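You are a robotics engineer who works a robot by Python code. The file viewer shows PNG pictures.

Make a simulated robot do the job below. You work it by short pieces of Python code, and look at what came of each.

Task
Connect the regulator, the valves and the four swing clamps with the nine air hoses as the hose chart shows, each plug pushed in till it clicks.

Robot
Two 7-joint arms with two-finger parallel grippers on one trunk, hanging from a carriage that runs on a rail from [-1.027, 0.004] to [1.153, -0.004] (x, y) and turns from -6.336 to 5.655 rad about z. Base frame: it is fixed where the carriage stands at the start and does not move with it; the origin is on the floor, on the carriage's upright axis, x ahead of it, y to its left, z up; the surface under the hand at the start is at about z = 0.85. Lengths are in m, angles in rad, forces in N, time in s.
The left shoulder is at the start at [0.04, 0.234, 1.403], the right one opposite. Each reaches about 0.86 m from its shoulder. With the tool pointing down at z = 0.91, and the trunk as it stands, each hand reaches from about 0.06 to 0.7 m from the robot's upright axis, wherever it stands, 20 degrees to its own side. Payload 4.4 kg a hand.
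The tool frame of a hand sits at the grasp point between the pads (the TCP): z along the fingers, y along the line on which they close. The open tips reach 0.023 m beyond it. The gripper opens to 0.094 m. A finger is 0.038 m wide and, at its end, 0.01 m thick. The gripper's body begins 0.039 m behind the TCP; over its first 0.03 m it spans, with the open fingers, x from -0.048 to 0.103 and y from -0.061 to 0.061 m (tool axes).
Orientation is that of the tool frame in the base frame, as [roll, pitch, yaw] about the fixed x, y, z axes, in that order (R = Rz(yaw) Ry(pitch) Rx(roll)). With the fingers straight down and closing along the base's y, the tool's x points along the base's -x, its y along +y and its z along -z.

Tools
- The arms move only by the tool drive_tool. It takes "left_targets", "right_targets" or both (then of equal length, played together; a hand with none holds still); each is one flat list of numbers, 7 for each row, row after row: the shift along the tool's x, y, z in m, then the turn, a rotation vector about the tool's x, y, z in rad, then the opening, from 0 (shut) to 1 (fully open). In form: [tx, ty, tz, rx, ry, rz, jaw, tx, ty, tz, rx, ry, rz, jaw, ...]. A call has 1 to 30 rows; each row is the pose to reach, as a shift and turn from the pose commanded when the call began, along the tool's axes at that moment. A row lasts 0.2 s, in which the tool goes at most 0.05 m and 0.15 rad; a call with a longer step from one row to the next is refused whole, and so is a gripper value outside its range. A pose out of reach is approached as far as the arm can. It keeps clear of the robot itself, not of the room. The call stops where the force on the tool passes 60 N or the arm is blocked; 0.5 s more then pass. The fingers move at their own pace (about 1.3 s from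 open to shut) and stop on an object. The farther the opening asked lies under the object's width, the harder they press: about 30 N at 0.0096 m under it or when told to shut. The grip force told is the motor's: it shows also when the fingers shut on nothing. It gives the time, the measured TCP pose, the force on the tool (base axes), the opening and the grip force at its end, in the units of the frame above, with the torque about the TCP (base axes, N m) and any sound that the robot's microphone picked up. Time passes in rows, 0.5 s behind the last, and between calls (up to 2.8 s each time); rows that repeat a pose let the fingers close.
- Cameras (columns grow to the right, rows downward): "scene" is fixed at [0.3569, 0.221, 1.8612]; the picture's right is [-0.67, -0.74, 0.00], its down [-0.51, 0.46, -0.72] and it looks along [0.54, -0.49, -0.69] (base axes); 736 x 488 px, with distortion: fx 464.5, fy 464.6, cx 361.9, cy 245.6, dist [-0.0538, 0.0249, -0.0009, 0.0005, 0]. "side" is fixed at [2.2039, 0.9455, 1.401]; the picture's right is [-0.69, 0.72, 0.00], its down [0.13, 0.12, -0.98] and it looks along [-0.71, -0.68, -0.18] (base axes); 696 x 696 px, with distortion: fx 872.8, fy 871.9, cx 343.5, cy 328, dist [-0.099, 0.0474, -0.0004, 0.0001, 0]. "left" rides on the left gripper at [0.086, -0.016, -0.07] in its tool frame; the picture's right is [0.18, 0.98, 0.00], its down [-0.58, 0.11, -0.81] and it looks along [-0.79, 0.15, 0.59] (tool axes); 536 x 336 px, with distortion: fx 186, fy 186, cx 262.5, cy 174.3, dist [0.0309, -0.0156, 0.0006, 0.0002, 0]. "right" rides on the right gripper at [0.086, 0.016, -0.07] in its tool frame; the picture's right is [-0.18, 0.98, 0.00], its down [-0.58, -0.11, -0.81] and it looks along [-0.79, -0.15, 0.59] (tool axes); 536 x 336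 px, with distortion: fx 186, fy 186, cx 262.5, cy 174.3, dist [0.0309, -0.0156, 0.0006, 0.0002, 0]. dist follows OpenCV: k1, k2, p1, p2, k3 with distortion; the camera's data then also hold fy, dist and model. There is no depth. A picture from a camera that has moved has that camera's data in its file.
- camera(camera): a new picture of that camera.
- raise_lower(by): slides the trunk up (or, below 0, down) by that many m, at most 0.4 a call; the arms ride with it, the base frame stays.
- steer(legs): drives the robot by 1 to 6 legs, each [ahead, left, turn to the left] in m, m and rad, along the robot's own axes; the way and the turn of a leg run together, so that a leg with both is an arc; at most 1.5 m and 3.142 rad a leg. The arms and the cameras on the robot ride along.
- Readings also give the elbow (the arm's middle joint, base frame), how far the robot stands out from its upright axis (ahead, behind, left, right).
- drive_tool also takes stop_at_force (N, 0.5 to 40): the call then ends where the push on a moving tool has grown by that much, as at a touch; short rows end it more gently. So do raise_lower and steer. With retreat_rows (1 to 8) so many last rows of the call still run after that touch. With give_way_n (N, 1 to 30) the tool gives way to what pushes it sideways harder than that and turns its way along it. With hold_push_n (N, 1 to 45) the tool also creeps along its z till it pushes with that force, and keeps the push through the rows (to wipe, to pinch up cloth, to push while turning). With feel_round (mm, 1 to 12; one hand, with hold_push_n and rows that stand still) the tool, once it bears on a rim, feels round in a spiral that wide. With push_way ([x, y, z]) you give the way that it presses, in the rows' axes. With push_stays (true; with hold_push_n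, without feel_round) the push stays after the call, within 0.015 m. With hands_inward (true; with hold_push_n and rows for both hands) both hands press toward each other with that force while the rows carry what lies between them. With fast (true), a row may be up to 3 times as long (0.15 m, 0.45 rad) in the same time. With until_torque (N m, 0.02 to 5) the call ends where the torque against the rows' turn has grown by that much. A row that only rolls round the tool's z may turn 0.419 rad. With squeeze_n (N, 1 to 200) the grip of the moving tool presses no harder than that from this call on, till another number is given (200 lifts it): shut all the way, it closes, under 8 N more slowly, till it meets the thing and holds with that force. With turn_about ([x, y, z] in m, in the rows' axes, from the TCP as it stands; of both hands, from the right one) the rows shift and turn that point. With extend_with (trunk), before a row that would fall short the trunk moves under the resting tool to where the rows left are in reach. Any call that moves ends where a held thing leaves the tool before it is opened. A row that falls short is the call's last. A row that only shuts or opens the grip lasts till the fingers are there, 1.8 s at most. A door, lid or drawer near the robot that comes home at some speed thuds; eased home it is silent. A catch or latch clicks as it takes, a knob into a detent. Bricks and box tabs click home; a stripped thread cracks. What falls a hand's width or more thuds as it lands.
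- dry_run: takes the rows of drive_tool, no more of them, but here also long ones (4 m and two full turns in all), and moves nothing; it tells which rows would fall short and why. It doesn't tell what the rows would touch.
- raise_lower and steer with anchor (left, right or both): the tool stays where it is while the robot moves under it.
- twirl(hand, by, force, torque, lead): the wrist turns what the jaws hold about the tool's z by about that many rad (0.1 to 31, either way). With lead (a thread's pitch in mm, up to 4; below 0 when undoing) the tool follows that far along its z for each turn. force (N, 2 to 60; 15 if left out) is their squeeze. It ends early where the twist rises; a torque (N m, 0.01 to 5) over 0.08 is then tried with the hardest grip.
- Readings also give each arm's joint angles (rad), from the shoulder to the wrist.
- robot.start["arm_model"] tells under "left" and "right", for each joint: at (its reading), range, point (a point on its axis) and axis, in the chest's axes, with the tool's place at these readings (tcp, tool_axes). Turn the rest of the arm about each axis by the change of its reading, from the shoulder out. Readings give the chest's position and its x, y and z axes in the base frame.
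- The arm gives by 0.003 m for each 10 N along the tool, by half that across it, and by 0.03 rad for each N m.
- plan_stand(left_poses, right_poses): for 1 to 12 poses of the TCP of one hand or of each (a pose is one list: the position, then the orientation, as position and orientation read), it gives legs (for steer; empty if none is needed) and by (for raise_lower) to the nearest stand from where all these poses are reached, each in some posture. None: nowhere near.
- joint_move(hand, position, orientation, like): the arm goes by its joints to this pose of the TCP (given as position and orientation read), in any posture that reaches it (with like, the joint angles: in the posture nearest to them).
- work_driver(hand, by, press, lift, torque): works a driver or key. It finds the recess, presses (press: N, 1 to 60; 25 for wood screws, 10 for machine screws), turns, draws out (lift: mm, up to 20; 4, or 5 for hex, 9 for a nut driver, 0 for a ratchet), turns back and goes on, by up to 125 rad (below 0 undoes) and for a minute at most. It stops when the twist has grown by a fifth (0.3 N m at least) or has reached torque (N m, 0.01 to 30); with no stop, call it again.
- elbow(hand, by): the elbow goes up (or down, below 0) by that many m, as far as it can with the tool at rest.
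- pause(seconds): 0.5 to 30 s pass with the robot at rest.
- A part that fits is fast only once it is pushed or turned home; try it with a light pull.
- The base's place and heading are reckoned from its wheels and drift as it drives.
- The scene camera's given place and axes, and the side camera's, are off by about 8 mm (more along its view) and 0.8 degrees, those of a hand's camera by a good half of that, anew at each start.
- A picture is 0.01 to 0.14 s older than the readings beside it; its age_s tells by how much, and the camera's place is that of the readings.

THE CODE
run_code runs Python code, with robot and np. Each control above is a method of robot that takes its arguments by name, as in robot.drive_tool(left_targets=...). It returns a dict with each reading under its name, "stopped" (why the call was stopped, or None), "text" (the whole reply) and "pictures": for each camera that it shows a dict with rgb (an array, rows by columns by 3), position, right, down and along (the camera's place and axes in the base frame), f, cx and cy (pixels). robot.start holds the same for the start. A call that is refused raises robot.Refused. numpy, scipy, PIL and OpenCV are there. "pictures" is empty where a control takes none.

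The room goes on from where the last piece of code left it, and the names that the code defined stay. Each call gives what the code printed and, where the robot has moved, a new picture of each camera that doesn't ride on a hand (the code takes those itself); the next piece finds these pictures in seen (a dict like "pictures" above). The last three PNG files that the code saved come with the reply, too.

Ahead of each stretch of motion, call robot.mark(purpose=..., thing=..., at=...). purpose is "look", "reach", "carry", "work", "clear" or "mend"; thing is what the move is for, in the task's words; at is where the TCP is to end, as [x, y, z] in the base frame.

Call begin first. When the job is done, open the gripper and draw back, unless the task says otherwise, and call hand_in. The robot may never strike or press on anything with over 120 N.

Request:
begin()

```text
The code runs in /workdir/runs/start0.
time_s: 0.0
left_position: [0.4891, 0.0448, 1.0113]
left_orientation: [3.141, 0.0, -3.141]
left_wrist_force: [-0.5, -1.2, -0.3]
left_ft_torque: [0.02, 0.0, -0.03]
left_opening: 0.0938
left_grasp_force: 0.0
left_joint angles: [0.384, -0.133, -0.394, 1.58, 0.033, -1.984, 0.428]
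left_elbow: [0.2035, 0.1733, 1.0723]
right_position: [0.4193, -0.3653, 1.0318]
right_orientation: [-3.139, 0.0, -3.141]
right_wrist_force: [0.8, 0.7, 0.1]
right_ft_torque: [0.04, 0.03, 0.0]
right_opening: 0.0941
right_grasp_force: 0.0
right_joint angles: [0.328, 0.967, -0.576, 1.93, 0.977, -1.618, 0.618]
right_elbow: [0.1377, -0.5343, 1.1952]
trunk travel left (down, up): [-0.54, 0.23]
robot x, y, heading: [-0.0022, 0.0021, -0.001]
stands out: [0.541, 0.094, 0.299, 0.617]
chest position: [0.0002, -0.0001, 1.4028]
chest axes: [[1.0, 0.0, 0.0], [0.0, 1.0, 0.0], [0.0, 0.0, 1.0]]
at 0 s; pictures: scene, side
```

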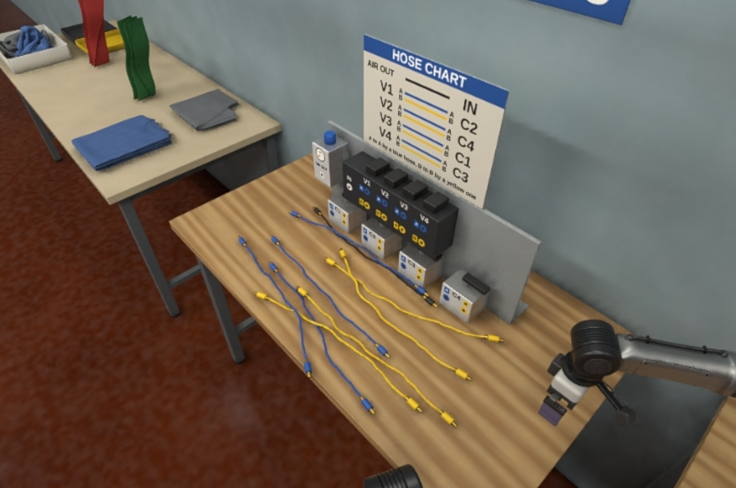

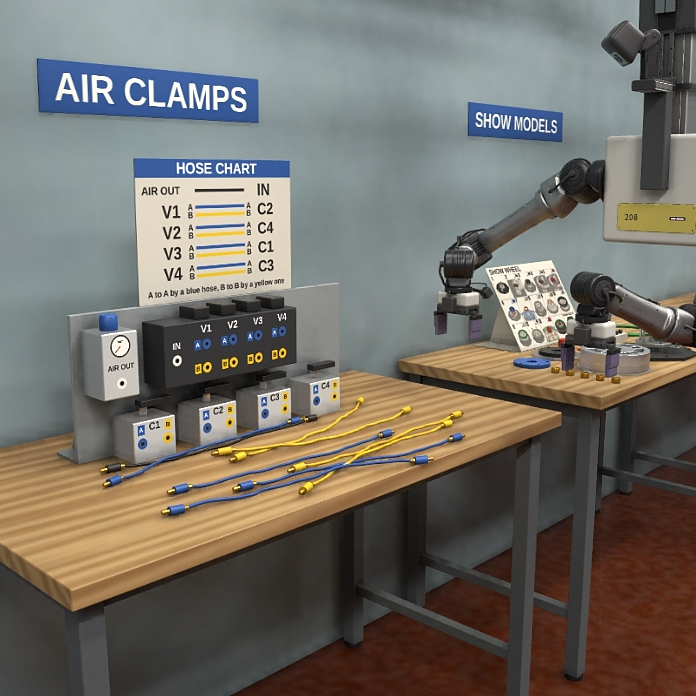

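```python
import numpy as np, cv2, json
from PIL import Image
print(robot.start.keys())
for k,v in robot.start.items():
    if k not in('pictures',): print(k, v)
P=robot.start['pictures']
for k,p in P.items():
    print(k,{a:b for a,b in p.items() if a!='rgb'}, p['rgb'].shape)
def crop(p,x0,y0,x1,y1,s,name,grid=0):
    im=p['rgb'] if isinstance(p,dict) else p
    c=cv2.resize(im[y0:y1,x0:x1],None,fx=s,fy=s,interpolation=cv2.INTER_CUBIC)
    if grid:
        c=c.copy()
        for x in range((x0//grid+1)*grid,x1,grid):
            X=int((x-x0+0.5)*s); cv2.line(c,(X,0),(X,8),(255,255,255),1); cv2.putText(c,str(x),(X-12,20),0,0.4,(255,255,255),1)
        for y in range((y0//grid+1)*grid,y1,grid):
            Y=int((y-y0+0.5)*s); cv2.line(c,(0,Y),(8,Y),(255,255,255),1); cv2.putText(c,str(y),(10,Y+4),0,0.4,(255,255,255),1)
    Image.fromarray(c).save(name)
    return c
crop(P['scene'],220,110,550,440,4,'a.png',20)
crop(P['side'],50,270,490,540,3,'b.png',20)
```

```text
dict_keys(['stopped', 'text', 'time_s', 'left_position', 'left_orientation', 'left_wrist_force', 'left_ft_torque', 'left_opening', 'left_grasp_force', 'left_joint angles', 'left_elbow', 'right_position', 'right_orientation', 'right_wrist_force', 'right_ft_torque', 'right_opening', 'right_grasp_force', 'right_joint angles', 'right_elbow', 'trunk travel left (down, up)', 'robot x, y, heading', 'stands out', 'chest position', 'chest axes', 'pictures', 'arm_model'])
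stopped None
text time_s: 0.0
left_position: [0.4891, 0.0448, 1.0113]
left_orientation: [3.141, 0.0, -3.141]
left_wrist_force: [-0.5, -1.2, -0.3]
left_ft_torque: [0.02, 0.0, -0.03]
left_opening: 0.0938
left_grasp_force: 0.0
left_joint angles: [0.384, -0.133, -0.394, 1.58, 0.033, -1.984, 0.428]
left_elbow: [0.2035, 0.1733, 1.0723]
right_position: [0.4193, -0.3653, 1.0318]
right_orientation: [-3.139, 0.0, -3.141]
right_wrist_force: [0.8, 0.7, 0.1]
right_ft_torque: [0.04, 0.03, 0.0]
right_opening: 0.0941
right_grasp_force: 0.0
right_joint angles: [0.328, 0.967, -0.576, 1.93, 0.977, -1.618, 0.618]
right_elbow: [0.1377, -0.5343, 1.1952]
trunk travel left (down, up): [-0.54, 0.23]
robot x, y, heading: [-0.0022, 0.0021, -0.001]
stands out: [0.541, 0.094, 0.299, 0.617]
chest position: [0.0002, -0.0001, 1.4028]
chest axes: [[1.0, 0.0, 0.0], [0.0, 1.0, 0.0], [0.0, 0.0, 1.0]]
time_s 0.0
left_position [0.4891, 0.0448, 1.0113]
left_orientation [3.141, 0.0, -3.141]
left_wrist_force [-0.5, -1.2, -0.3]
left_ft_torque [0.02, 0.0, -0.03]
left_opening 0.0938
left_grasp_force 0.0
left_joint angles [0.384, -0.133, -0.394, 1.58, 0.033, -1.984, 0.428]
left_elbow [0.2035, 0.1733, 1.0723]
right_position [0.4193, -0.3653, 1.0318]
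right_orientation [-3.139, 0.0, -3.141]
right_wrist_force [0.8, 0.7, 0.1]
right_ft_torque [0.04, 0.03, 0.0]
right_opening 0.0941
right_grasp_force 0.0
right_joint angles [0.328, 0.967, -0.576, 1.93, 0.977, -1.618, 0.618]
right_elbow [0.1377, -0.5343, 1.1952]
trunk travel left (down, up) [-0.54, 0.23]
robot x, y, heading [-0.0022, 0.0021, -0.001]
stands out [0.541, 0.094, 0.299, 0.617]
chest position [0.0002, -0.0001, 1.4028]
chest axes [[1.0, 0.0, 0.0], [0.0, 1.0, 0.0], [0.0, 0.0, 1.0]]
arm_model {'left': {'at': [0.38432, -0.13299, -0.39444, 1.5797, 0.03334, -1.98461, 0.42761], 'range': [[-1.15192, 2.96706], [-0.40143, 2.56563], [-2.56563, 2.56563], [0.03491, 2.51327], [-2.86234, 2.86234], [-2.00713, 2.00713], [-3.00197, 3.00197]], 'point': [[0.04, 0.1614, 0.0], [0.04, 0.2344, 0.0], [0.0818, 0.2195, -0.1032], [0.2054, 0.1728, -0.3318], [0.304, 0.129, -0.3186], [0.4885, 0.045, -0.2297], [0.4885, 0.045, -0.2847]], 'axis': [[0.0, -1.0, 0.0], [0.927, 0.0, 0.375], [-0.3717, 0.1326, 0.9188], [-0.4021, -0.9151, -0.0306], [-0.8334, 0.3797, -0.4016], [-0.4145, -0.91, -0.0001], [0.0005, -0.0004, 1.0]], 'slides': [False, False, False, False, False, False, False], 'tcp': [0.4884, 0.045, -0.3917], 'tool_axes': [[-1.0, -0.0002, 0.0005], [-0.0002, 1.0, 0.0004], [-0.0005, 0.0004, -1.0]]}, 'right': {'at': [0.32882, 0.96656, -0.57509, 1.93068, 0.97808, -1.61757, 0.61732], 'range': [[-1.15192, 2.96706], [-0.40143, 2.56563], [-2.56563, 2.56563], [0.03491, 2.51327], [-2.86234, 2.86234], [-2.00713, 2.00713], [-3.00197, 3.00197]], 'point': [[0.04, -0.1614, 0.0], [0.04, -0.2343, 0.0], [0.0606, -0.3268, -0.0604], [0.1381, -0.5329, -0.2061], [0.2386, -0.4933, -0.2187], [0.4187, -0.3651, -0.2084], [0.4188, -0.3652, -0.2634]], 'axis': [[0.0, -1.0, 0.0], [-0.9464, 0.0, -0.323], [0.1835, -0.823, -0.5376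], [0.2917, -0.4767, 0.8293], [0.814, 0.579, 0.0465], [0.5796, -0.8149, 0.0012], [0.0005, -0.0012, -1.0]], 'slides': [False, False, False, False, False, False, False], 'tcp': [0.4188, -0.3653, -0.3704], 'tool_axes': [[-1.0, -0.0008, -0.0005], [-0.0008, 1.0, -0.0012], [0.0005, -0.0012, -1.0]]}}
scene {'position': array([0.3569, 0.221 , 1.8612]), 'right': array([-0.6717, -0.7408,  0.    ]), 'down': array([-0.5106,  0.463 , -0.7245]), 'along': array([ 0.5367, -0.4867, -0.6893]), 'f': 464.5, 'cx': 361.9, 'cy': 245.6, 'fy': 464.6, 'dist': array([-0.0538,  0.0249, -0.0009,  0.0005,  0.    ]), 'model': 'radial', 'age_s': 0.028} (488, 736, 3)
right {'position': array([ 0.3307, -0.3493,  1.1017]), 'right': array([ 0.1836,  0.9831, -0.0015]), 'down': array([ 0.5803, -0.1071,  0.8073]), 'along': array([ 0.7934, -0.1491, -0.59  ]), 'f': 186.0, 'cx': 262.5, 'cy': 174.3, 'fy': 186.0, 'dist': array([ 0.0309, -0.0156,  0.0006,  0.0002,  0.    ]), 'model': 'radial', 'age_s': 0.023} (336, 536, 3)
left {'position': array([0.4023, 0.0287, 1.081 ]), 'right': array([-1.839e-01,  9.830e-01,  7.000e-04]), 'down': array([0.5824, 0.1084, 0.8056]), 'along': array([ 0.7918,  0.1485, -0.5925]), 'f': 186.0, 'cx': 262.5, 'cy': 174.3, 'fy': 186.0, 'dist': array([ 0.0309, -0.0156,  0.0006,  0.0002,  0.    ]), 'model': 'radial', 'age_s': 0.049} (336, 536, 3)
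side {'position': array([2.2039, 0.9455, 1.401 ]), 'right': array([-0.6919,  0.722 ,  0.    ]), 'down': array([ 0.1265,  0.1213, -0.9845]), 'along': array([-0.7108, -0.6812, -0.1752]), 'f': 872.8, 'cx': 343.5, 'cy': 328.0, 'fy': 871.9, 'dist': array([-0.099 ,  0.0474, -0.0004,  0.0001,  0.    ]), 'model': 'radial', 'age_s': 0.054} (696, 696, 3)
at 0 s; pictures: a.png, b.png
```

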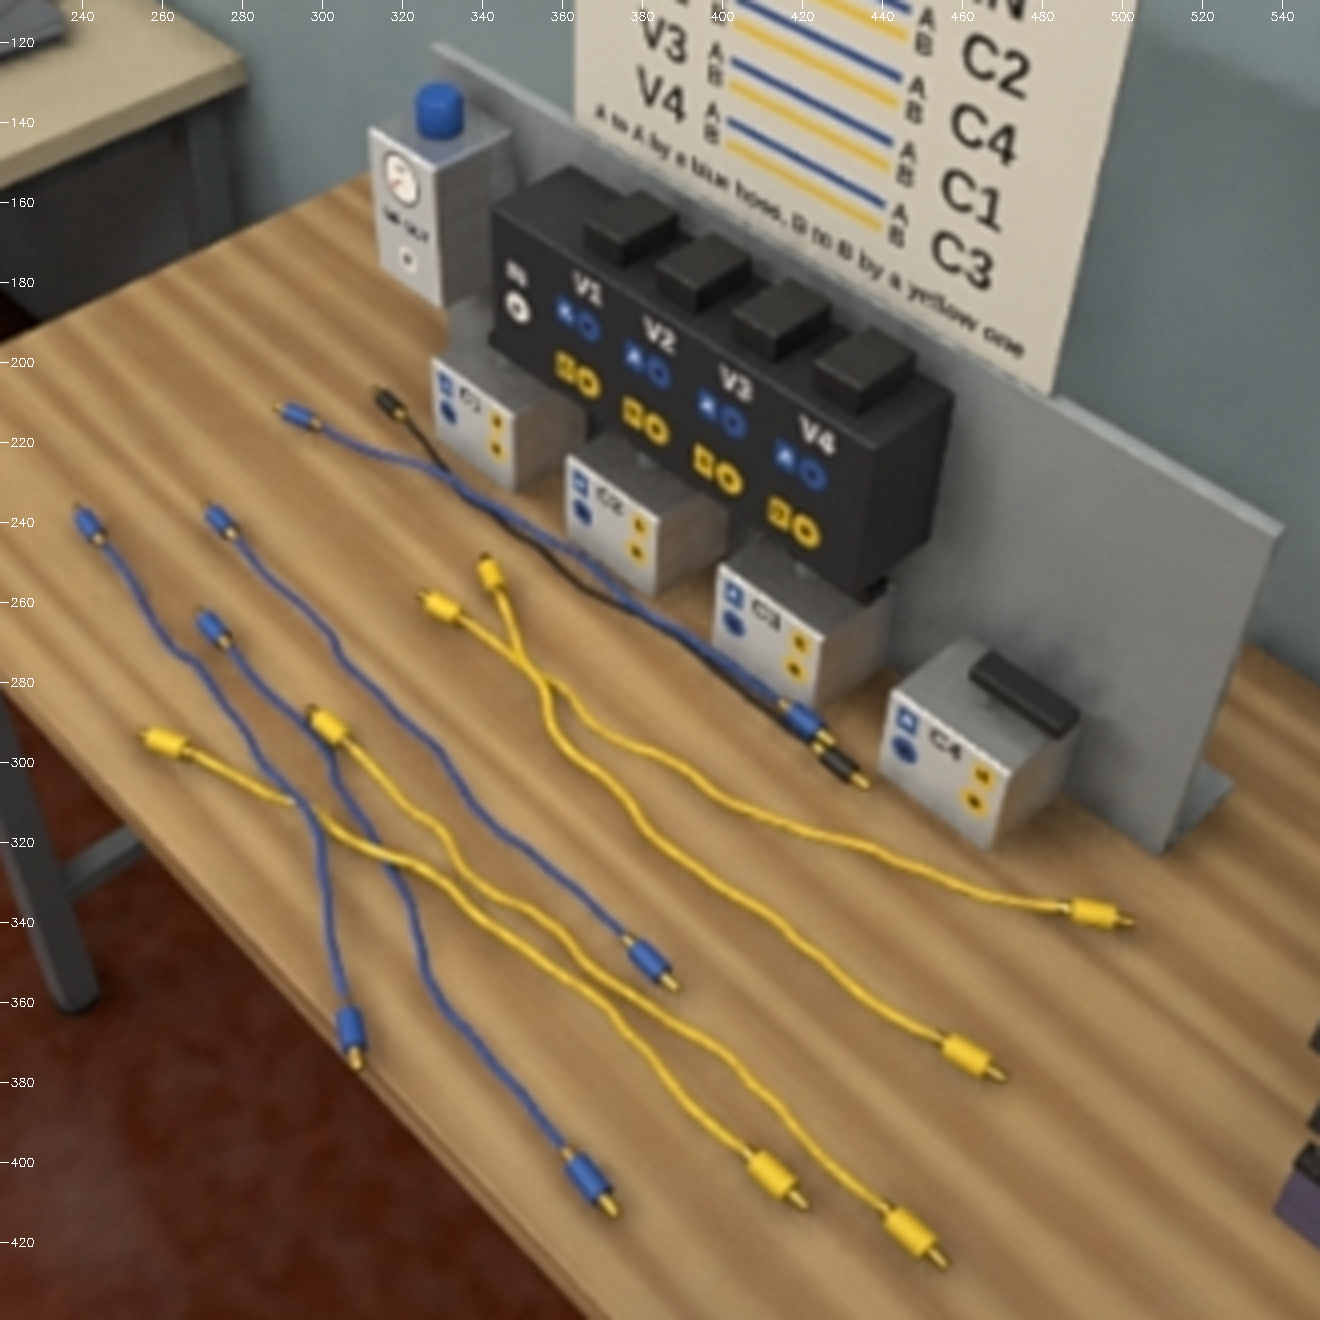

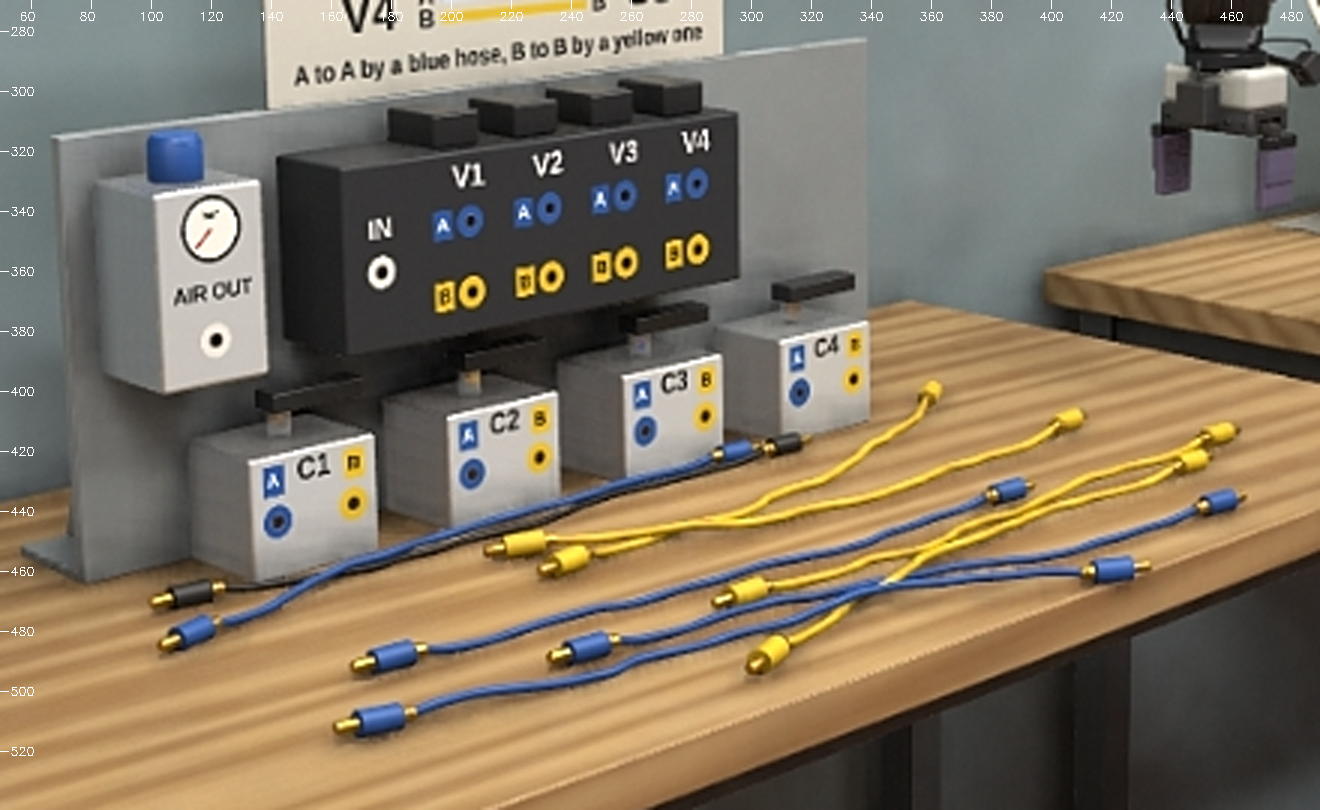

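```python
from scipy.spatial.transform import Rotation as Rot
from scipy.optimize import least_squares
np.set_printoptions(precision=4,suppress=True,linewidth=160)
def Kmat(p): return np.array([[p['f'],0,p['cx']],[0,p.get('fy',p['f']),p['cy']],[0,0,1.]])
def Rcam(p):
    R=np.array([p['right'],p['down'],p['along']]).T
    u,s,vt=np.linalg.svd(R); return u@vt
def ray(p,uv):
    n=cv2.undistortPoints(np.array([[uv]],float),Kmat(p),np.array(p['dist']))[0,0]
    d=Rcam(p)@np.array([n[0],n[1],1.]); return np.array(p['position']),d/np.linalg.norm(d)
def proj(p,X):
    X=np.atleast_2d(np.array(X,float)); Xc=(X-p['position'])@Rcam(p)
    uv,_=cv2.projectPoints(Xc,np.zeros(3),np.zeros(3),Kmat(p),np.array(p['dist'])); return uv[:,0].squeeze()
def tri(obs):
    A=np.zeros((3,3));b=np.zeros(3);rs=[]
    for p,uv in obs:
        o,d=ray(p,uv);M=np.eye(3)-np.outer(d,d);A+=M;b+=M@o;rs.append((o,M))
    X=np.linalg.solve(A,b); return X,[float(np.linalg.norm(M@(X-o))) for o,M in rs]
def onz(p,uv,z):
    o,d=ray(p,uv); return o+d*(z-o[2])/d[2]
sc=lambda x,y:(220+x/4-0.5+0.125,110+y/4-0.5+0.125)
sd=lambda x,y:(50+x/3-0.5+0.167,270+y/3-0.5+0.167)
ports0={'OUT':((407,259),(216,341)),'IN':((517,306),(381,272)),
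'V1A':((588,326),(470,221)),'V2A':((658,372),(549,208)),'V3A':((733,421),(624,195)),'V4A':((814,473),(696,183)),
'V1B':((587,383),(472,292)),'V2B':((656,430),(551,277)),'V3B':((729,480),(626,263)),'V4B':((807,533),(697,249)),
'C1A':((449,412),(277,522)),'C1B':((496,448),(353,503)),'C2A':((583,512),(471,473)),'C2B':((636,552),(539,457)),
'C3A':((734,623),(645,430)),'C3B':((794,668),(705,416)),'C4A':((905,750),(799,393)),'C4B':((974,802),(853,380))}
P0=robot.start['pictures']
PT={}
for k,(a,b) in ports0.items():
    X,r=tri([(P0['scene'],sc(*a)),(P0['side'],sd(*b))]);PT[k]=X;print(k,X,np.round(r,4))
plugs0={'k1':((388,402),(193,594)),'k2':((838,764),(785,443)),
'b1a':((297,415),(194,632)),'b1b':((804,719),(735,451)),
'b2a':((220,520),(393,656)),'b2b':((651,964),(1009,490)),
'b3a':((212,626),(588,648)),'b3b':((589,1180),(1220,502)),
'b4a':((89,524),(380,719)),'b4b':((351,1029),(1114,570)),
'y1a':((490,574),(526,544)),'y1b':((967,1055),(1070,419)),
'y2a':((441,606),(570,559)),'y2b':((1095,912),(931,392)),
'y3a':((328,724),(746,591)),'y3b':((910,1234),(1219,433)),
'y4a':((165,742),(770,654)),'y4b':((772,1175),(1193,460))}
PL={}
for k,(a,b) in plugs0.items():
    X,r=tri([(P0['scene'],sc(*a)),(P0['side'],sd(*b))]);PL[k]=X;print(k,X,np.round(r,4))
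Image.fromarray(np.vstack([cv2.resize(P0[k]['rgb'],None,fx=2,fy=2,interpolation=cv2.INTER_CUBIC) for k in('left','right')])).save('a.png')
crop(P0['side'],120,150,310,310,5,'b.png')
```

```text
OUT [ 1.3315 -0.4902  1.0128] [0.0109 0.0109]
IN [ 1.2011 -0.4913  1.0376] [0.0109 0.0109]
V1A [ 1.1248 -0.4918  1.0617] [0.0108 0.0108]
V2A [ 1.0547 -0.4923  1.0611] [0.0109 0.0109]
V3A [ 0.9841 -0.493   1.0608] [0.0109 0.0109]
V4A [ 0.9127 -0.4942  1.0603] [0.0112 0.0112]
V1B [ 1.1251 -0.4915  1.0109] [0.0104 0.0104]
V2B [ 1.0543 -0.4921  1.0103] [0.0104 0.0104]
V3B [ 0.9835 -0.4928  1.0095] [0.0104 0.0104]
V4B [ 0.9123 -0.4939  1.0089] [0.0102 0.0102]
C1A [ 1.2917 -0.4918  0.8817] [0.0106 0.0106]
C1B [ 1.2316 -0.491   0.8816] [0.0105 0.0105]
C2A [ 1.1303 -0.4927  0.8804] [0.0101 0.0101]
C2B [ 1.0703 -0.4919  0.88  ] [0.0106 0.0106]
C3A [ 0.9686 -0.4932  0.8794] [0.0108 0.0108]
C3B [ 0.909  -0.4929  0.8787] [0.0112 0.0112]
C4A [ 0.8071 -0.4947  0.8768] [0.0111 0.0111]
C4B [ 0.7467 -0.4945  0.876 ] [0.0112 0.0112]
k1 [ 1.364  -0.4824  0.8525] [0.0116 0.0116]
k2 [ 0.8443 -0.4722  0.8475] [0.0107 0.0107]
b1a [ 1.4034 -0.4159  0.8528] [0.0102 0.0102]
b1b [ 0.8874 -0.4836  0.8485] [0.0116 0.0116]
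b2a [ 1.3413 -0.2945  0.8517] [0.0092 0.0092]
b2b [ 0.8171 -0.2641  0.8451] [0.0083 0.0083]
b3a [ 1.2494 -0.2236  0.8506] [0.0091 0.0091]
b3b [ 0.7352 -0.1344  0.8441] [0.0079 0.0079]
b4a [ 1.4076 -0.2144  0.8526] [0.0085 0.0085]
b4b [ 0.9084 -0.0926  0.8454] [0.0079 0.0079]
y1a [ 1.1483 -0.4117  0.8516] [0.0114 0.0114]
y1b [ 0.6367 -0.3588  0.846 ] [0.0107 0.0107]
y2a [ 1.1486 -0.3634  0.8512] [0.0101 0.0101]
y2b [ 0.6465 -0.5026  0.8457] [0.0122 0.0122]
y3a [ 1.113  -0.2298  0.851 ] [0.009 0.009]
y3b [ 0.5862 -0.2468  0.844 ] [0.0088 0.0088]
y4a [ 1.18   -0.1359  0.8494] [0.0072 0.0072]
y4b [ 0.6641 -0.2139  0.8454] [0.0093 0.0093]
at 0 s; pictures: a.png, b.png
```

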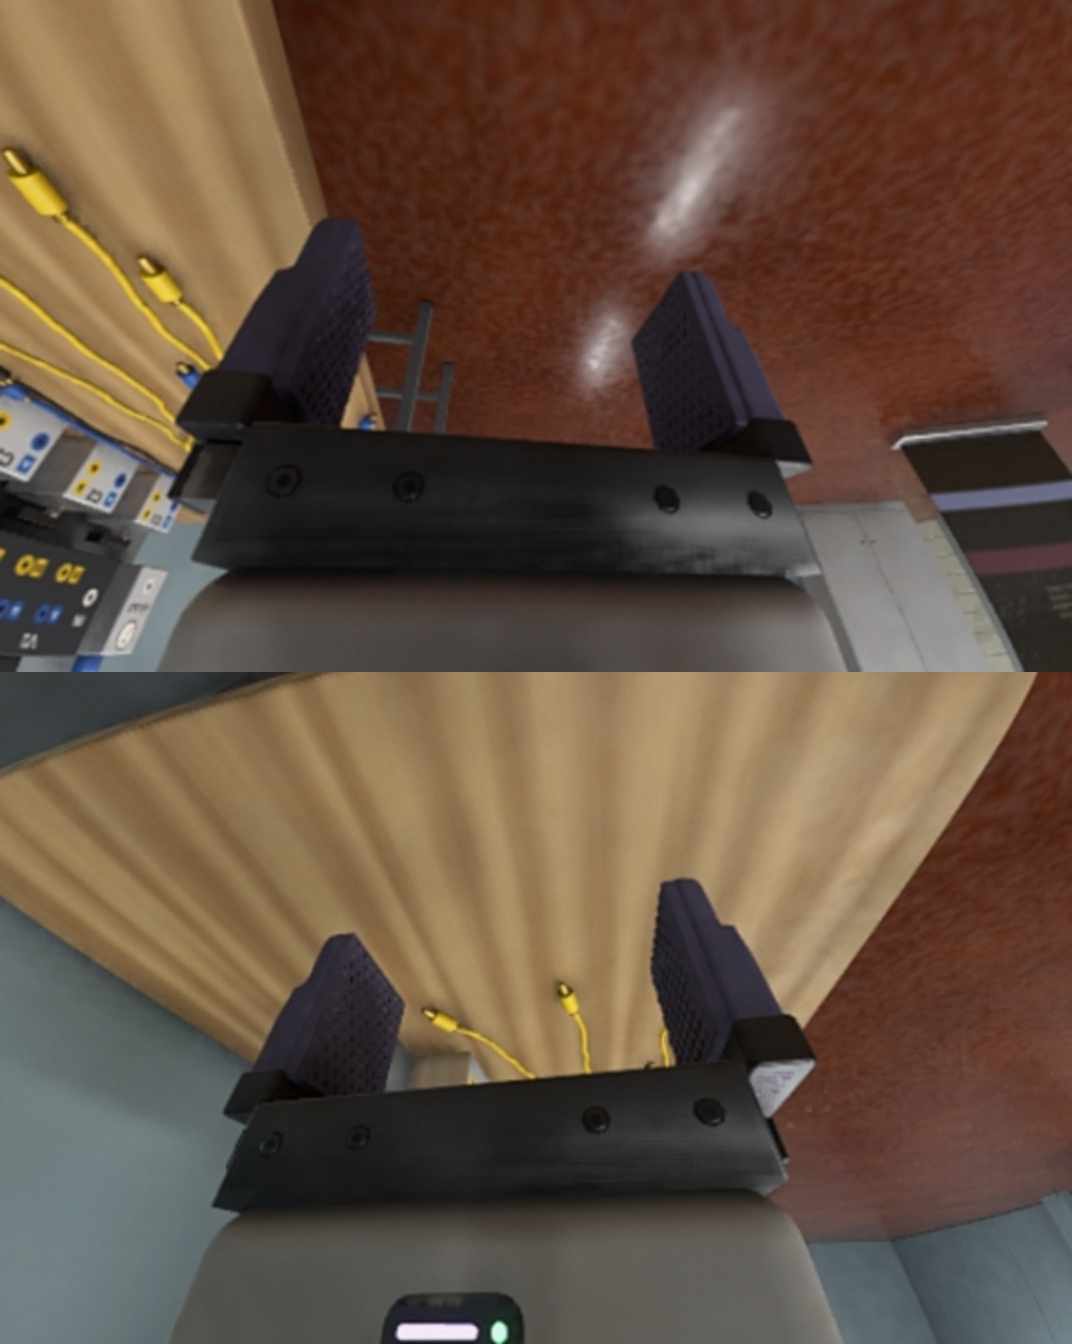

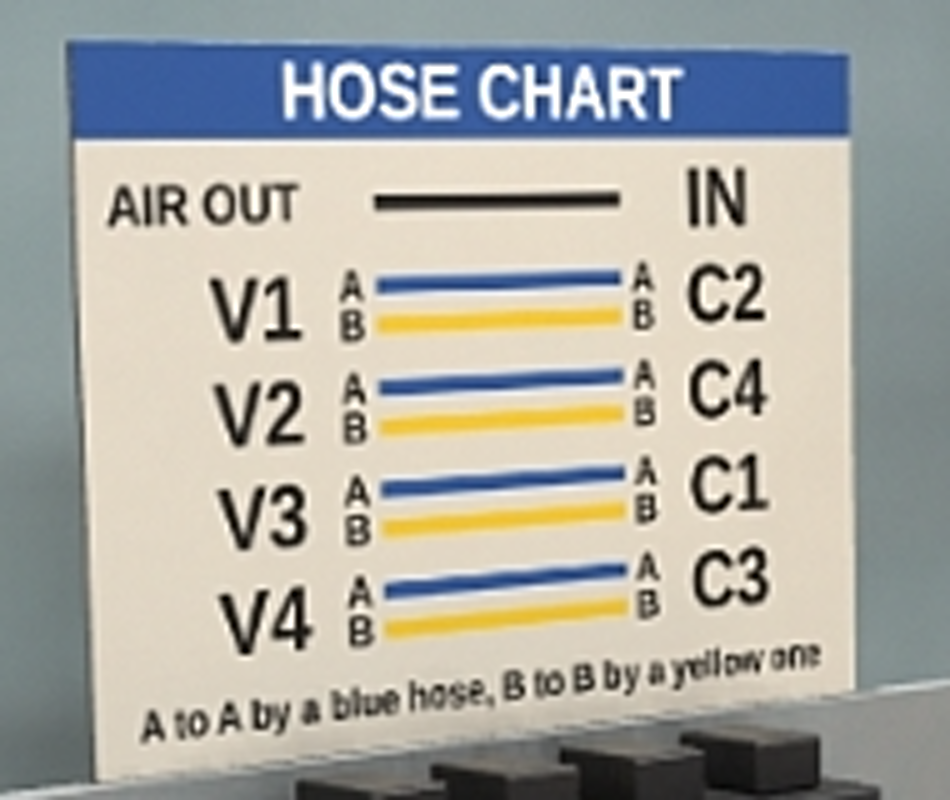

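```python
a=crop(P0['side'],420,230,540,360,7,'t.png',10)
b=crop(P0['side'],545,265,665,395,7,'t.png',10)
Image.fromarray(np.hstack([a,b])).save('a.png')
crop(P0['scene'],520,305,660,440,7,'b.png',10)
crop(P0['side'],360,0,696,460,2.5,'c.png',20)
```

```text
at 0 s; pictures: a.png, b.png, c.png
```

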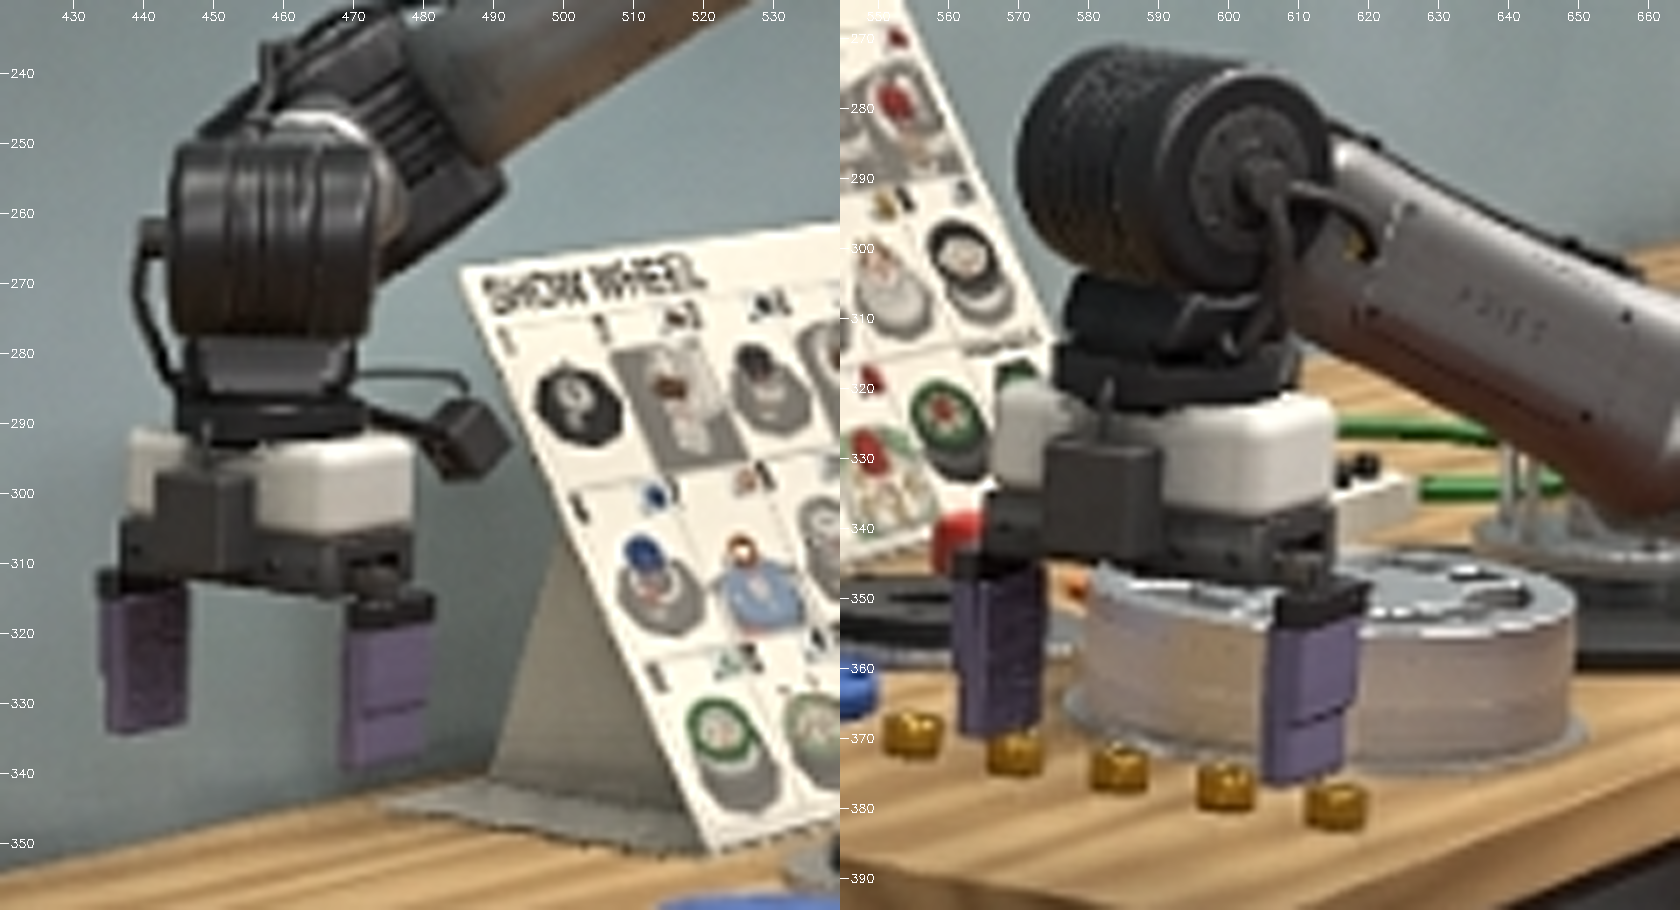

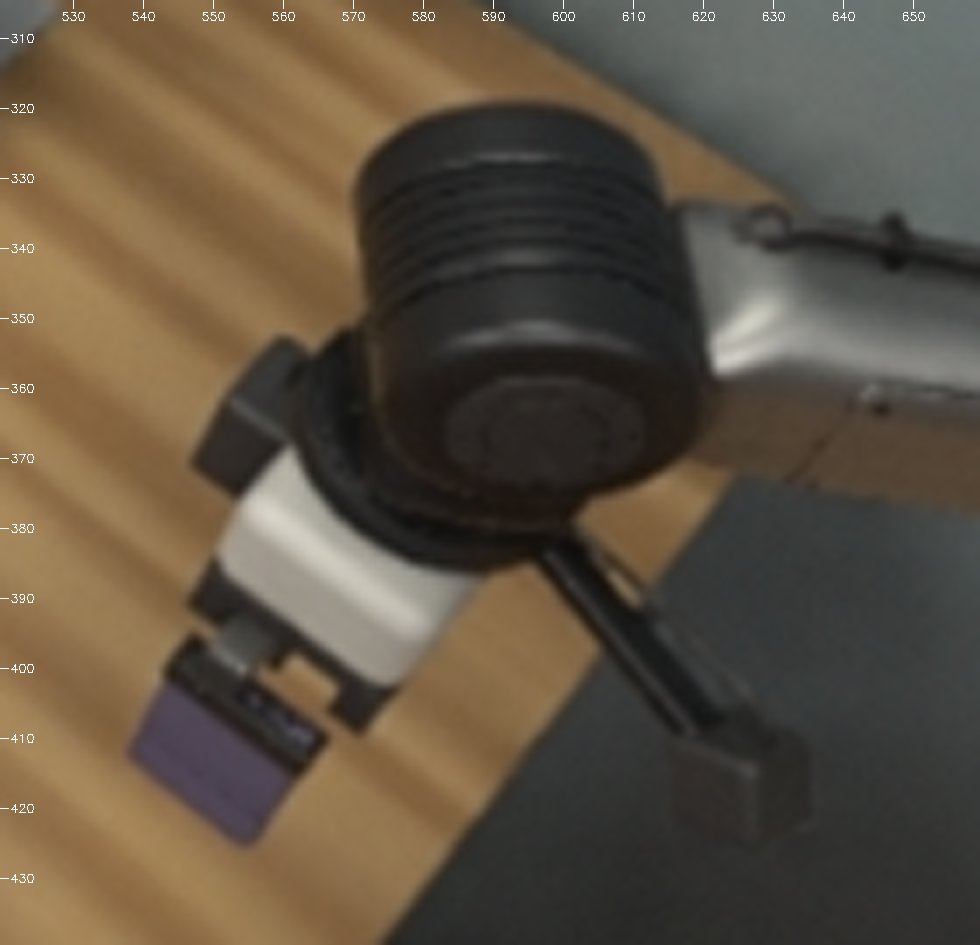

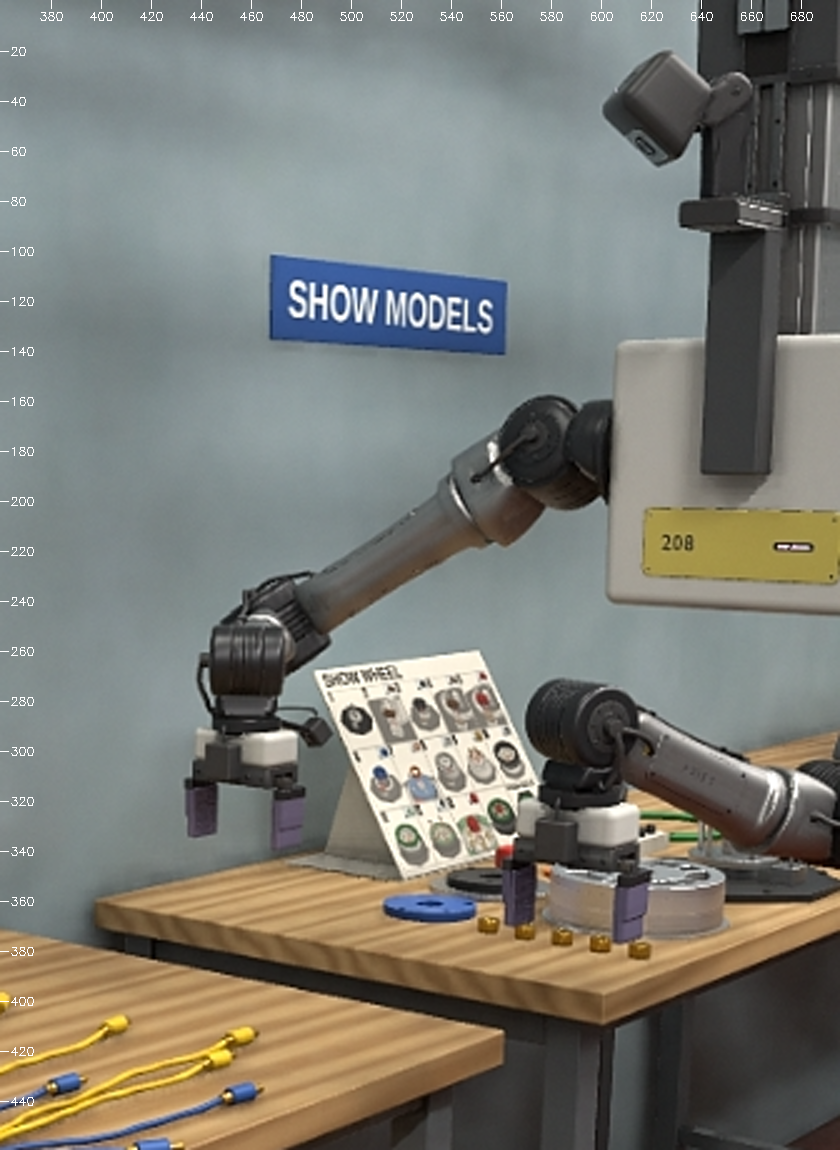

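```python
S,D=P0['scene'],P0['side']
print('table corners (side):',[onz(D,uv,0.84) for uv in [(561,412),(72,590),(355,371)]])
print('table corners (scene):',[onz(S,uv,0.84) for uv in [(170,222),(630,333)]])
print('other table:',[onz(D,uv,0.84) for uv in [(398,360),(600,397)]], 'sign foot',[onz(D,uv,0.84) for uv in [(521,351),(475,344),(575,343)]])
pairs={'plateTL':(sc(437,44),sd(53,135)),'plateTR':(sc(1283,528),sd(866,39)),
'valveTLf':(sc(492,207),sd(342,168)),'valveTRf':(sc(878,452),sd(738,112)),'valveBLf':(sc(490,345),sd(350,353)),'valveBRf':(sc(858,592),sd(739,277)),
'regTL':(sc(370,130),sd(153,197)),'regTR':(sc(432,172),sd(260,180)),'regBL':(sc(382,262),sd(165,393)),'regBR':(sc(442,308),sd(268,374)),
'C1TL':(sc(432,357),sd(249,462)),'C1TR':(sc(511,413),sd(375,433)),'C2TL':(sc(567,455),sd(446,417)),'C2TR':(sc(656,516),sd(557,392)),
'C3TL':(sc(719,563),sd(623,377)),'C3TR':(sc(820,635),sd(722,354)),'C4TL':(sc(892,689),sd(780,341)),'C4TR':(sc(1006,770),sd(868,321)),'C4BR':(sc(989,851),sd(869,417)),
'chartTL':((363,35),(134,158)),'chartTR':((509,91),(290,161))}
for k,(a,b) in pairs.items():
    X,r=tri([(S,a),(D,b)]);print(k,X,np.round(r,4))
AM=robot.start['arm_model']
def fk(hand,q,full=False):
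    m=AM[hand];T=np.eye(4);pts=[];axs=[]
    for i in range(7):
        a=np.array(m['axis'][i]);a=a/np.linalg.norm(a);p=np.array(m['point'][i])
        pts.append(T[:3,:3]@p+T[:3,3]);axs.append(T[:3,:3]@a)
        R=Rot.from_rotvec(a*(q[i]-m['at'][i])).as_matrix();M=np.eye(4);M[:3,:3]=R;M[:3,3]=p-R@p;T=T@M
    R0=np.array(m['tool_axes']).T;u,s,vt=np.linalg.svd(R0);R0=u@vt
    p=T[:3,:3]@np.array(m['tcp'])+T[:3,3];R=T[:3,:3]@R0
    return (p,R,np.array(pts),np.array(axs)) if full else (p,R)
def Rtool(yaw,tilt):
    # yaw: direction in which the plug tip points (tool -x); tilt: fingers lean forward
    f=np.array([np.cos(yaw),np.sin(yaw),0]);u=np.array([0,0,1.])
    z=np.sin(tilt)*f-np.cos(tilt)*u;x=-np.cos(tilt)*f-np.sin(tilt)*u
    return np.array([x,np.cross(z,x),z]).T
def rpy(R): return Rot.from_matrix(R).as_euler('xyz')
th=np.radians(25)
def pose(p,R): return list(map(float,p))+list(map(float,rpy(R)))
r=robot.plan_stand(left_poses=[pose([1.39,-0.41,0.87],Rtool(0,th)),pose([1.33,-0.46,1.03],Rtool(-np.pi/2,th)),pose([1.07,-0.46,0.9],Rtool(-np.pi/2,th))],
  right_poses=[pose([0.6,-0.25,0.87],Rtool(np.pi,th)),pose([0.75,-0.46,0.9],Rtool(-np.pi/2,th)),pose([1.05,-0.46,1.08],Rtool(-np.pi/2,th))])
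print(r)
```

```text
table corners (side): [array([ 0.3969, -0.0661,  0.84  ]), array([ 1.6706, -0.082 ,  0.84  ]), array([ 0.4149, -0.7232,  0.84  ])]
table corners (scene): [array([ 1.6766, -0.0944,  0.84  ]), array([ 0.412 , -0.8057,  0.84  ])]
other table: [array([ 0.2151, -0.7308,  0.84  ]), array([ 0.2022, -0.0653,  0.84  ])] sign foot [array([-0.1612, -0.5329,  0.84  ]), array([-0.155 , -0.7082,  0.84  ]), array([-0.4023, -0.4731,  0.84  ])]
plateTL [ 1.3899 -0.5772  1.1439] [0.0103 0.0103]
plateTR [ 0.644  -0.5801  1.1396] [0.0142 0.0142]
valveTLf [ 1.2272 -0.4927  1.1114] [0.0099 0.0099]
valveTRf [ 0.8665 -0.4957  1.1081] [0.0101 0.0101]
valveBLf [ 1.2306 -0.4883  0.9869] [0.0106 0.0106]
valveBRf [ 0.8677 -0.4981  0.981 ] [0.0122 0.0122]
regTL [ 1.3694 -0.4925  1.1113] [0.0101 0.0101]
regTR [ 1.2921 -0.4902  1.1118] [0.0096 0.0096]
regBL [ 1.37   -0.4929  0.9865] [0.0127 0.0127]
regBR [ 1.2933 -0.4922  0.9842] [0.0118 0.0118]
C1TL [ 1.3105 -0.4923  0.9271] [0.0109 0.0109]
C1TR [ 1.2121 -0.4912  0.9279] [0.0119 0.0119]
C2TL [ 1.1496 -0.4937  0.9252] [0.0104 0.0104]
C2TR [ 1.0524 -0.4933  0.9261] [0.0123 0.0123]
C3TL [ 0.9885 -0.4943  0.9244] [0.0115 0.0115]
C3TR [ 0.8907 -0.4936  0.9249] [0.0123 0.0123]
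C4TL [ 0.8265 -0.4954  0.9225] [0.0111 0.0111]
C4TR [ 0.7298 -0.4948  0.9228] [0.0122 0.0122]
C4BR [ 0.7274 -0.4951  0.8408] [0.011 0.011]
chartTL [ 1.2278 -0.5733  1.4435] [0.0113 0.0113]
chartTR [ 0.8031 -0.5777  1.4417] [0.0135 0.0135]
{'stopped': None, 'text': 'legs: [[0.9784, -0.0035, 0.0], [0.0, 0.0, -1.047]]\nby: -0.1', 'legs': [[0.9784, -0.0035, 0.0], [0.0, 0.0, -1.047]], 'by': -0.1, 'pictures': {}}
at 0 s; pictures: scene, side
```

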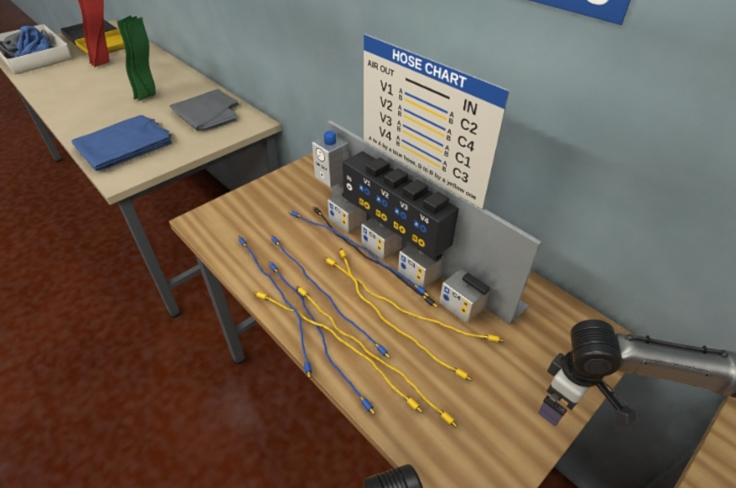

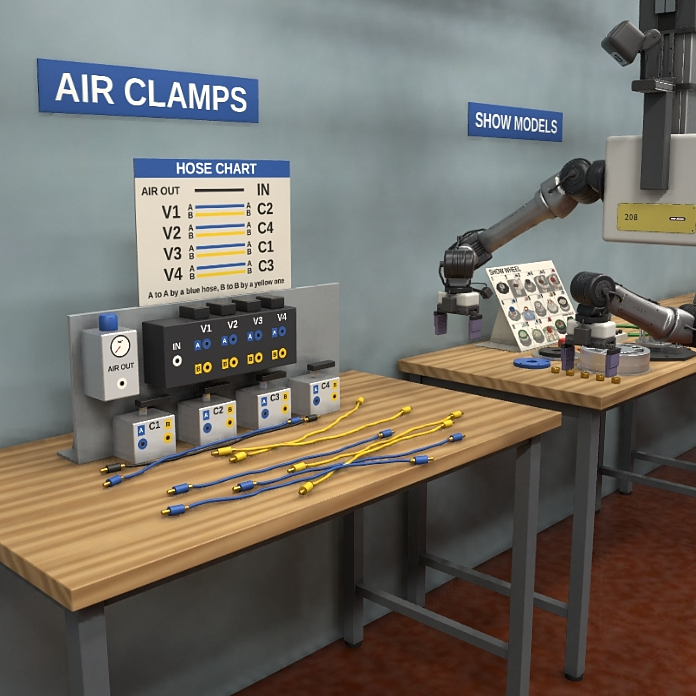

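```python
crop(P0['left'],0,60,130,336,5,'a.png',10)
crop(P0['left'],80,90,420,300,4,'b.png',10)
crop(P0['right'],100,90,420,300,4,'c.png',10)
```

```text
at 0 s; pictures: a.png, b.png, c.png
```

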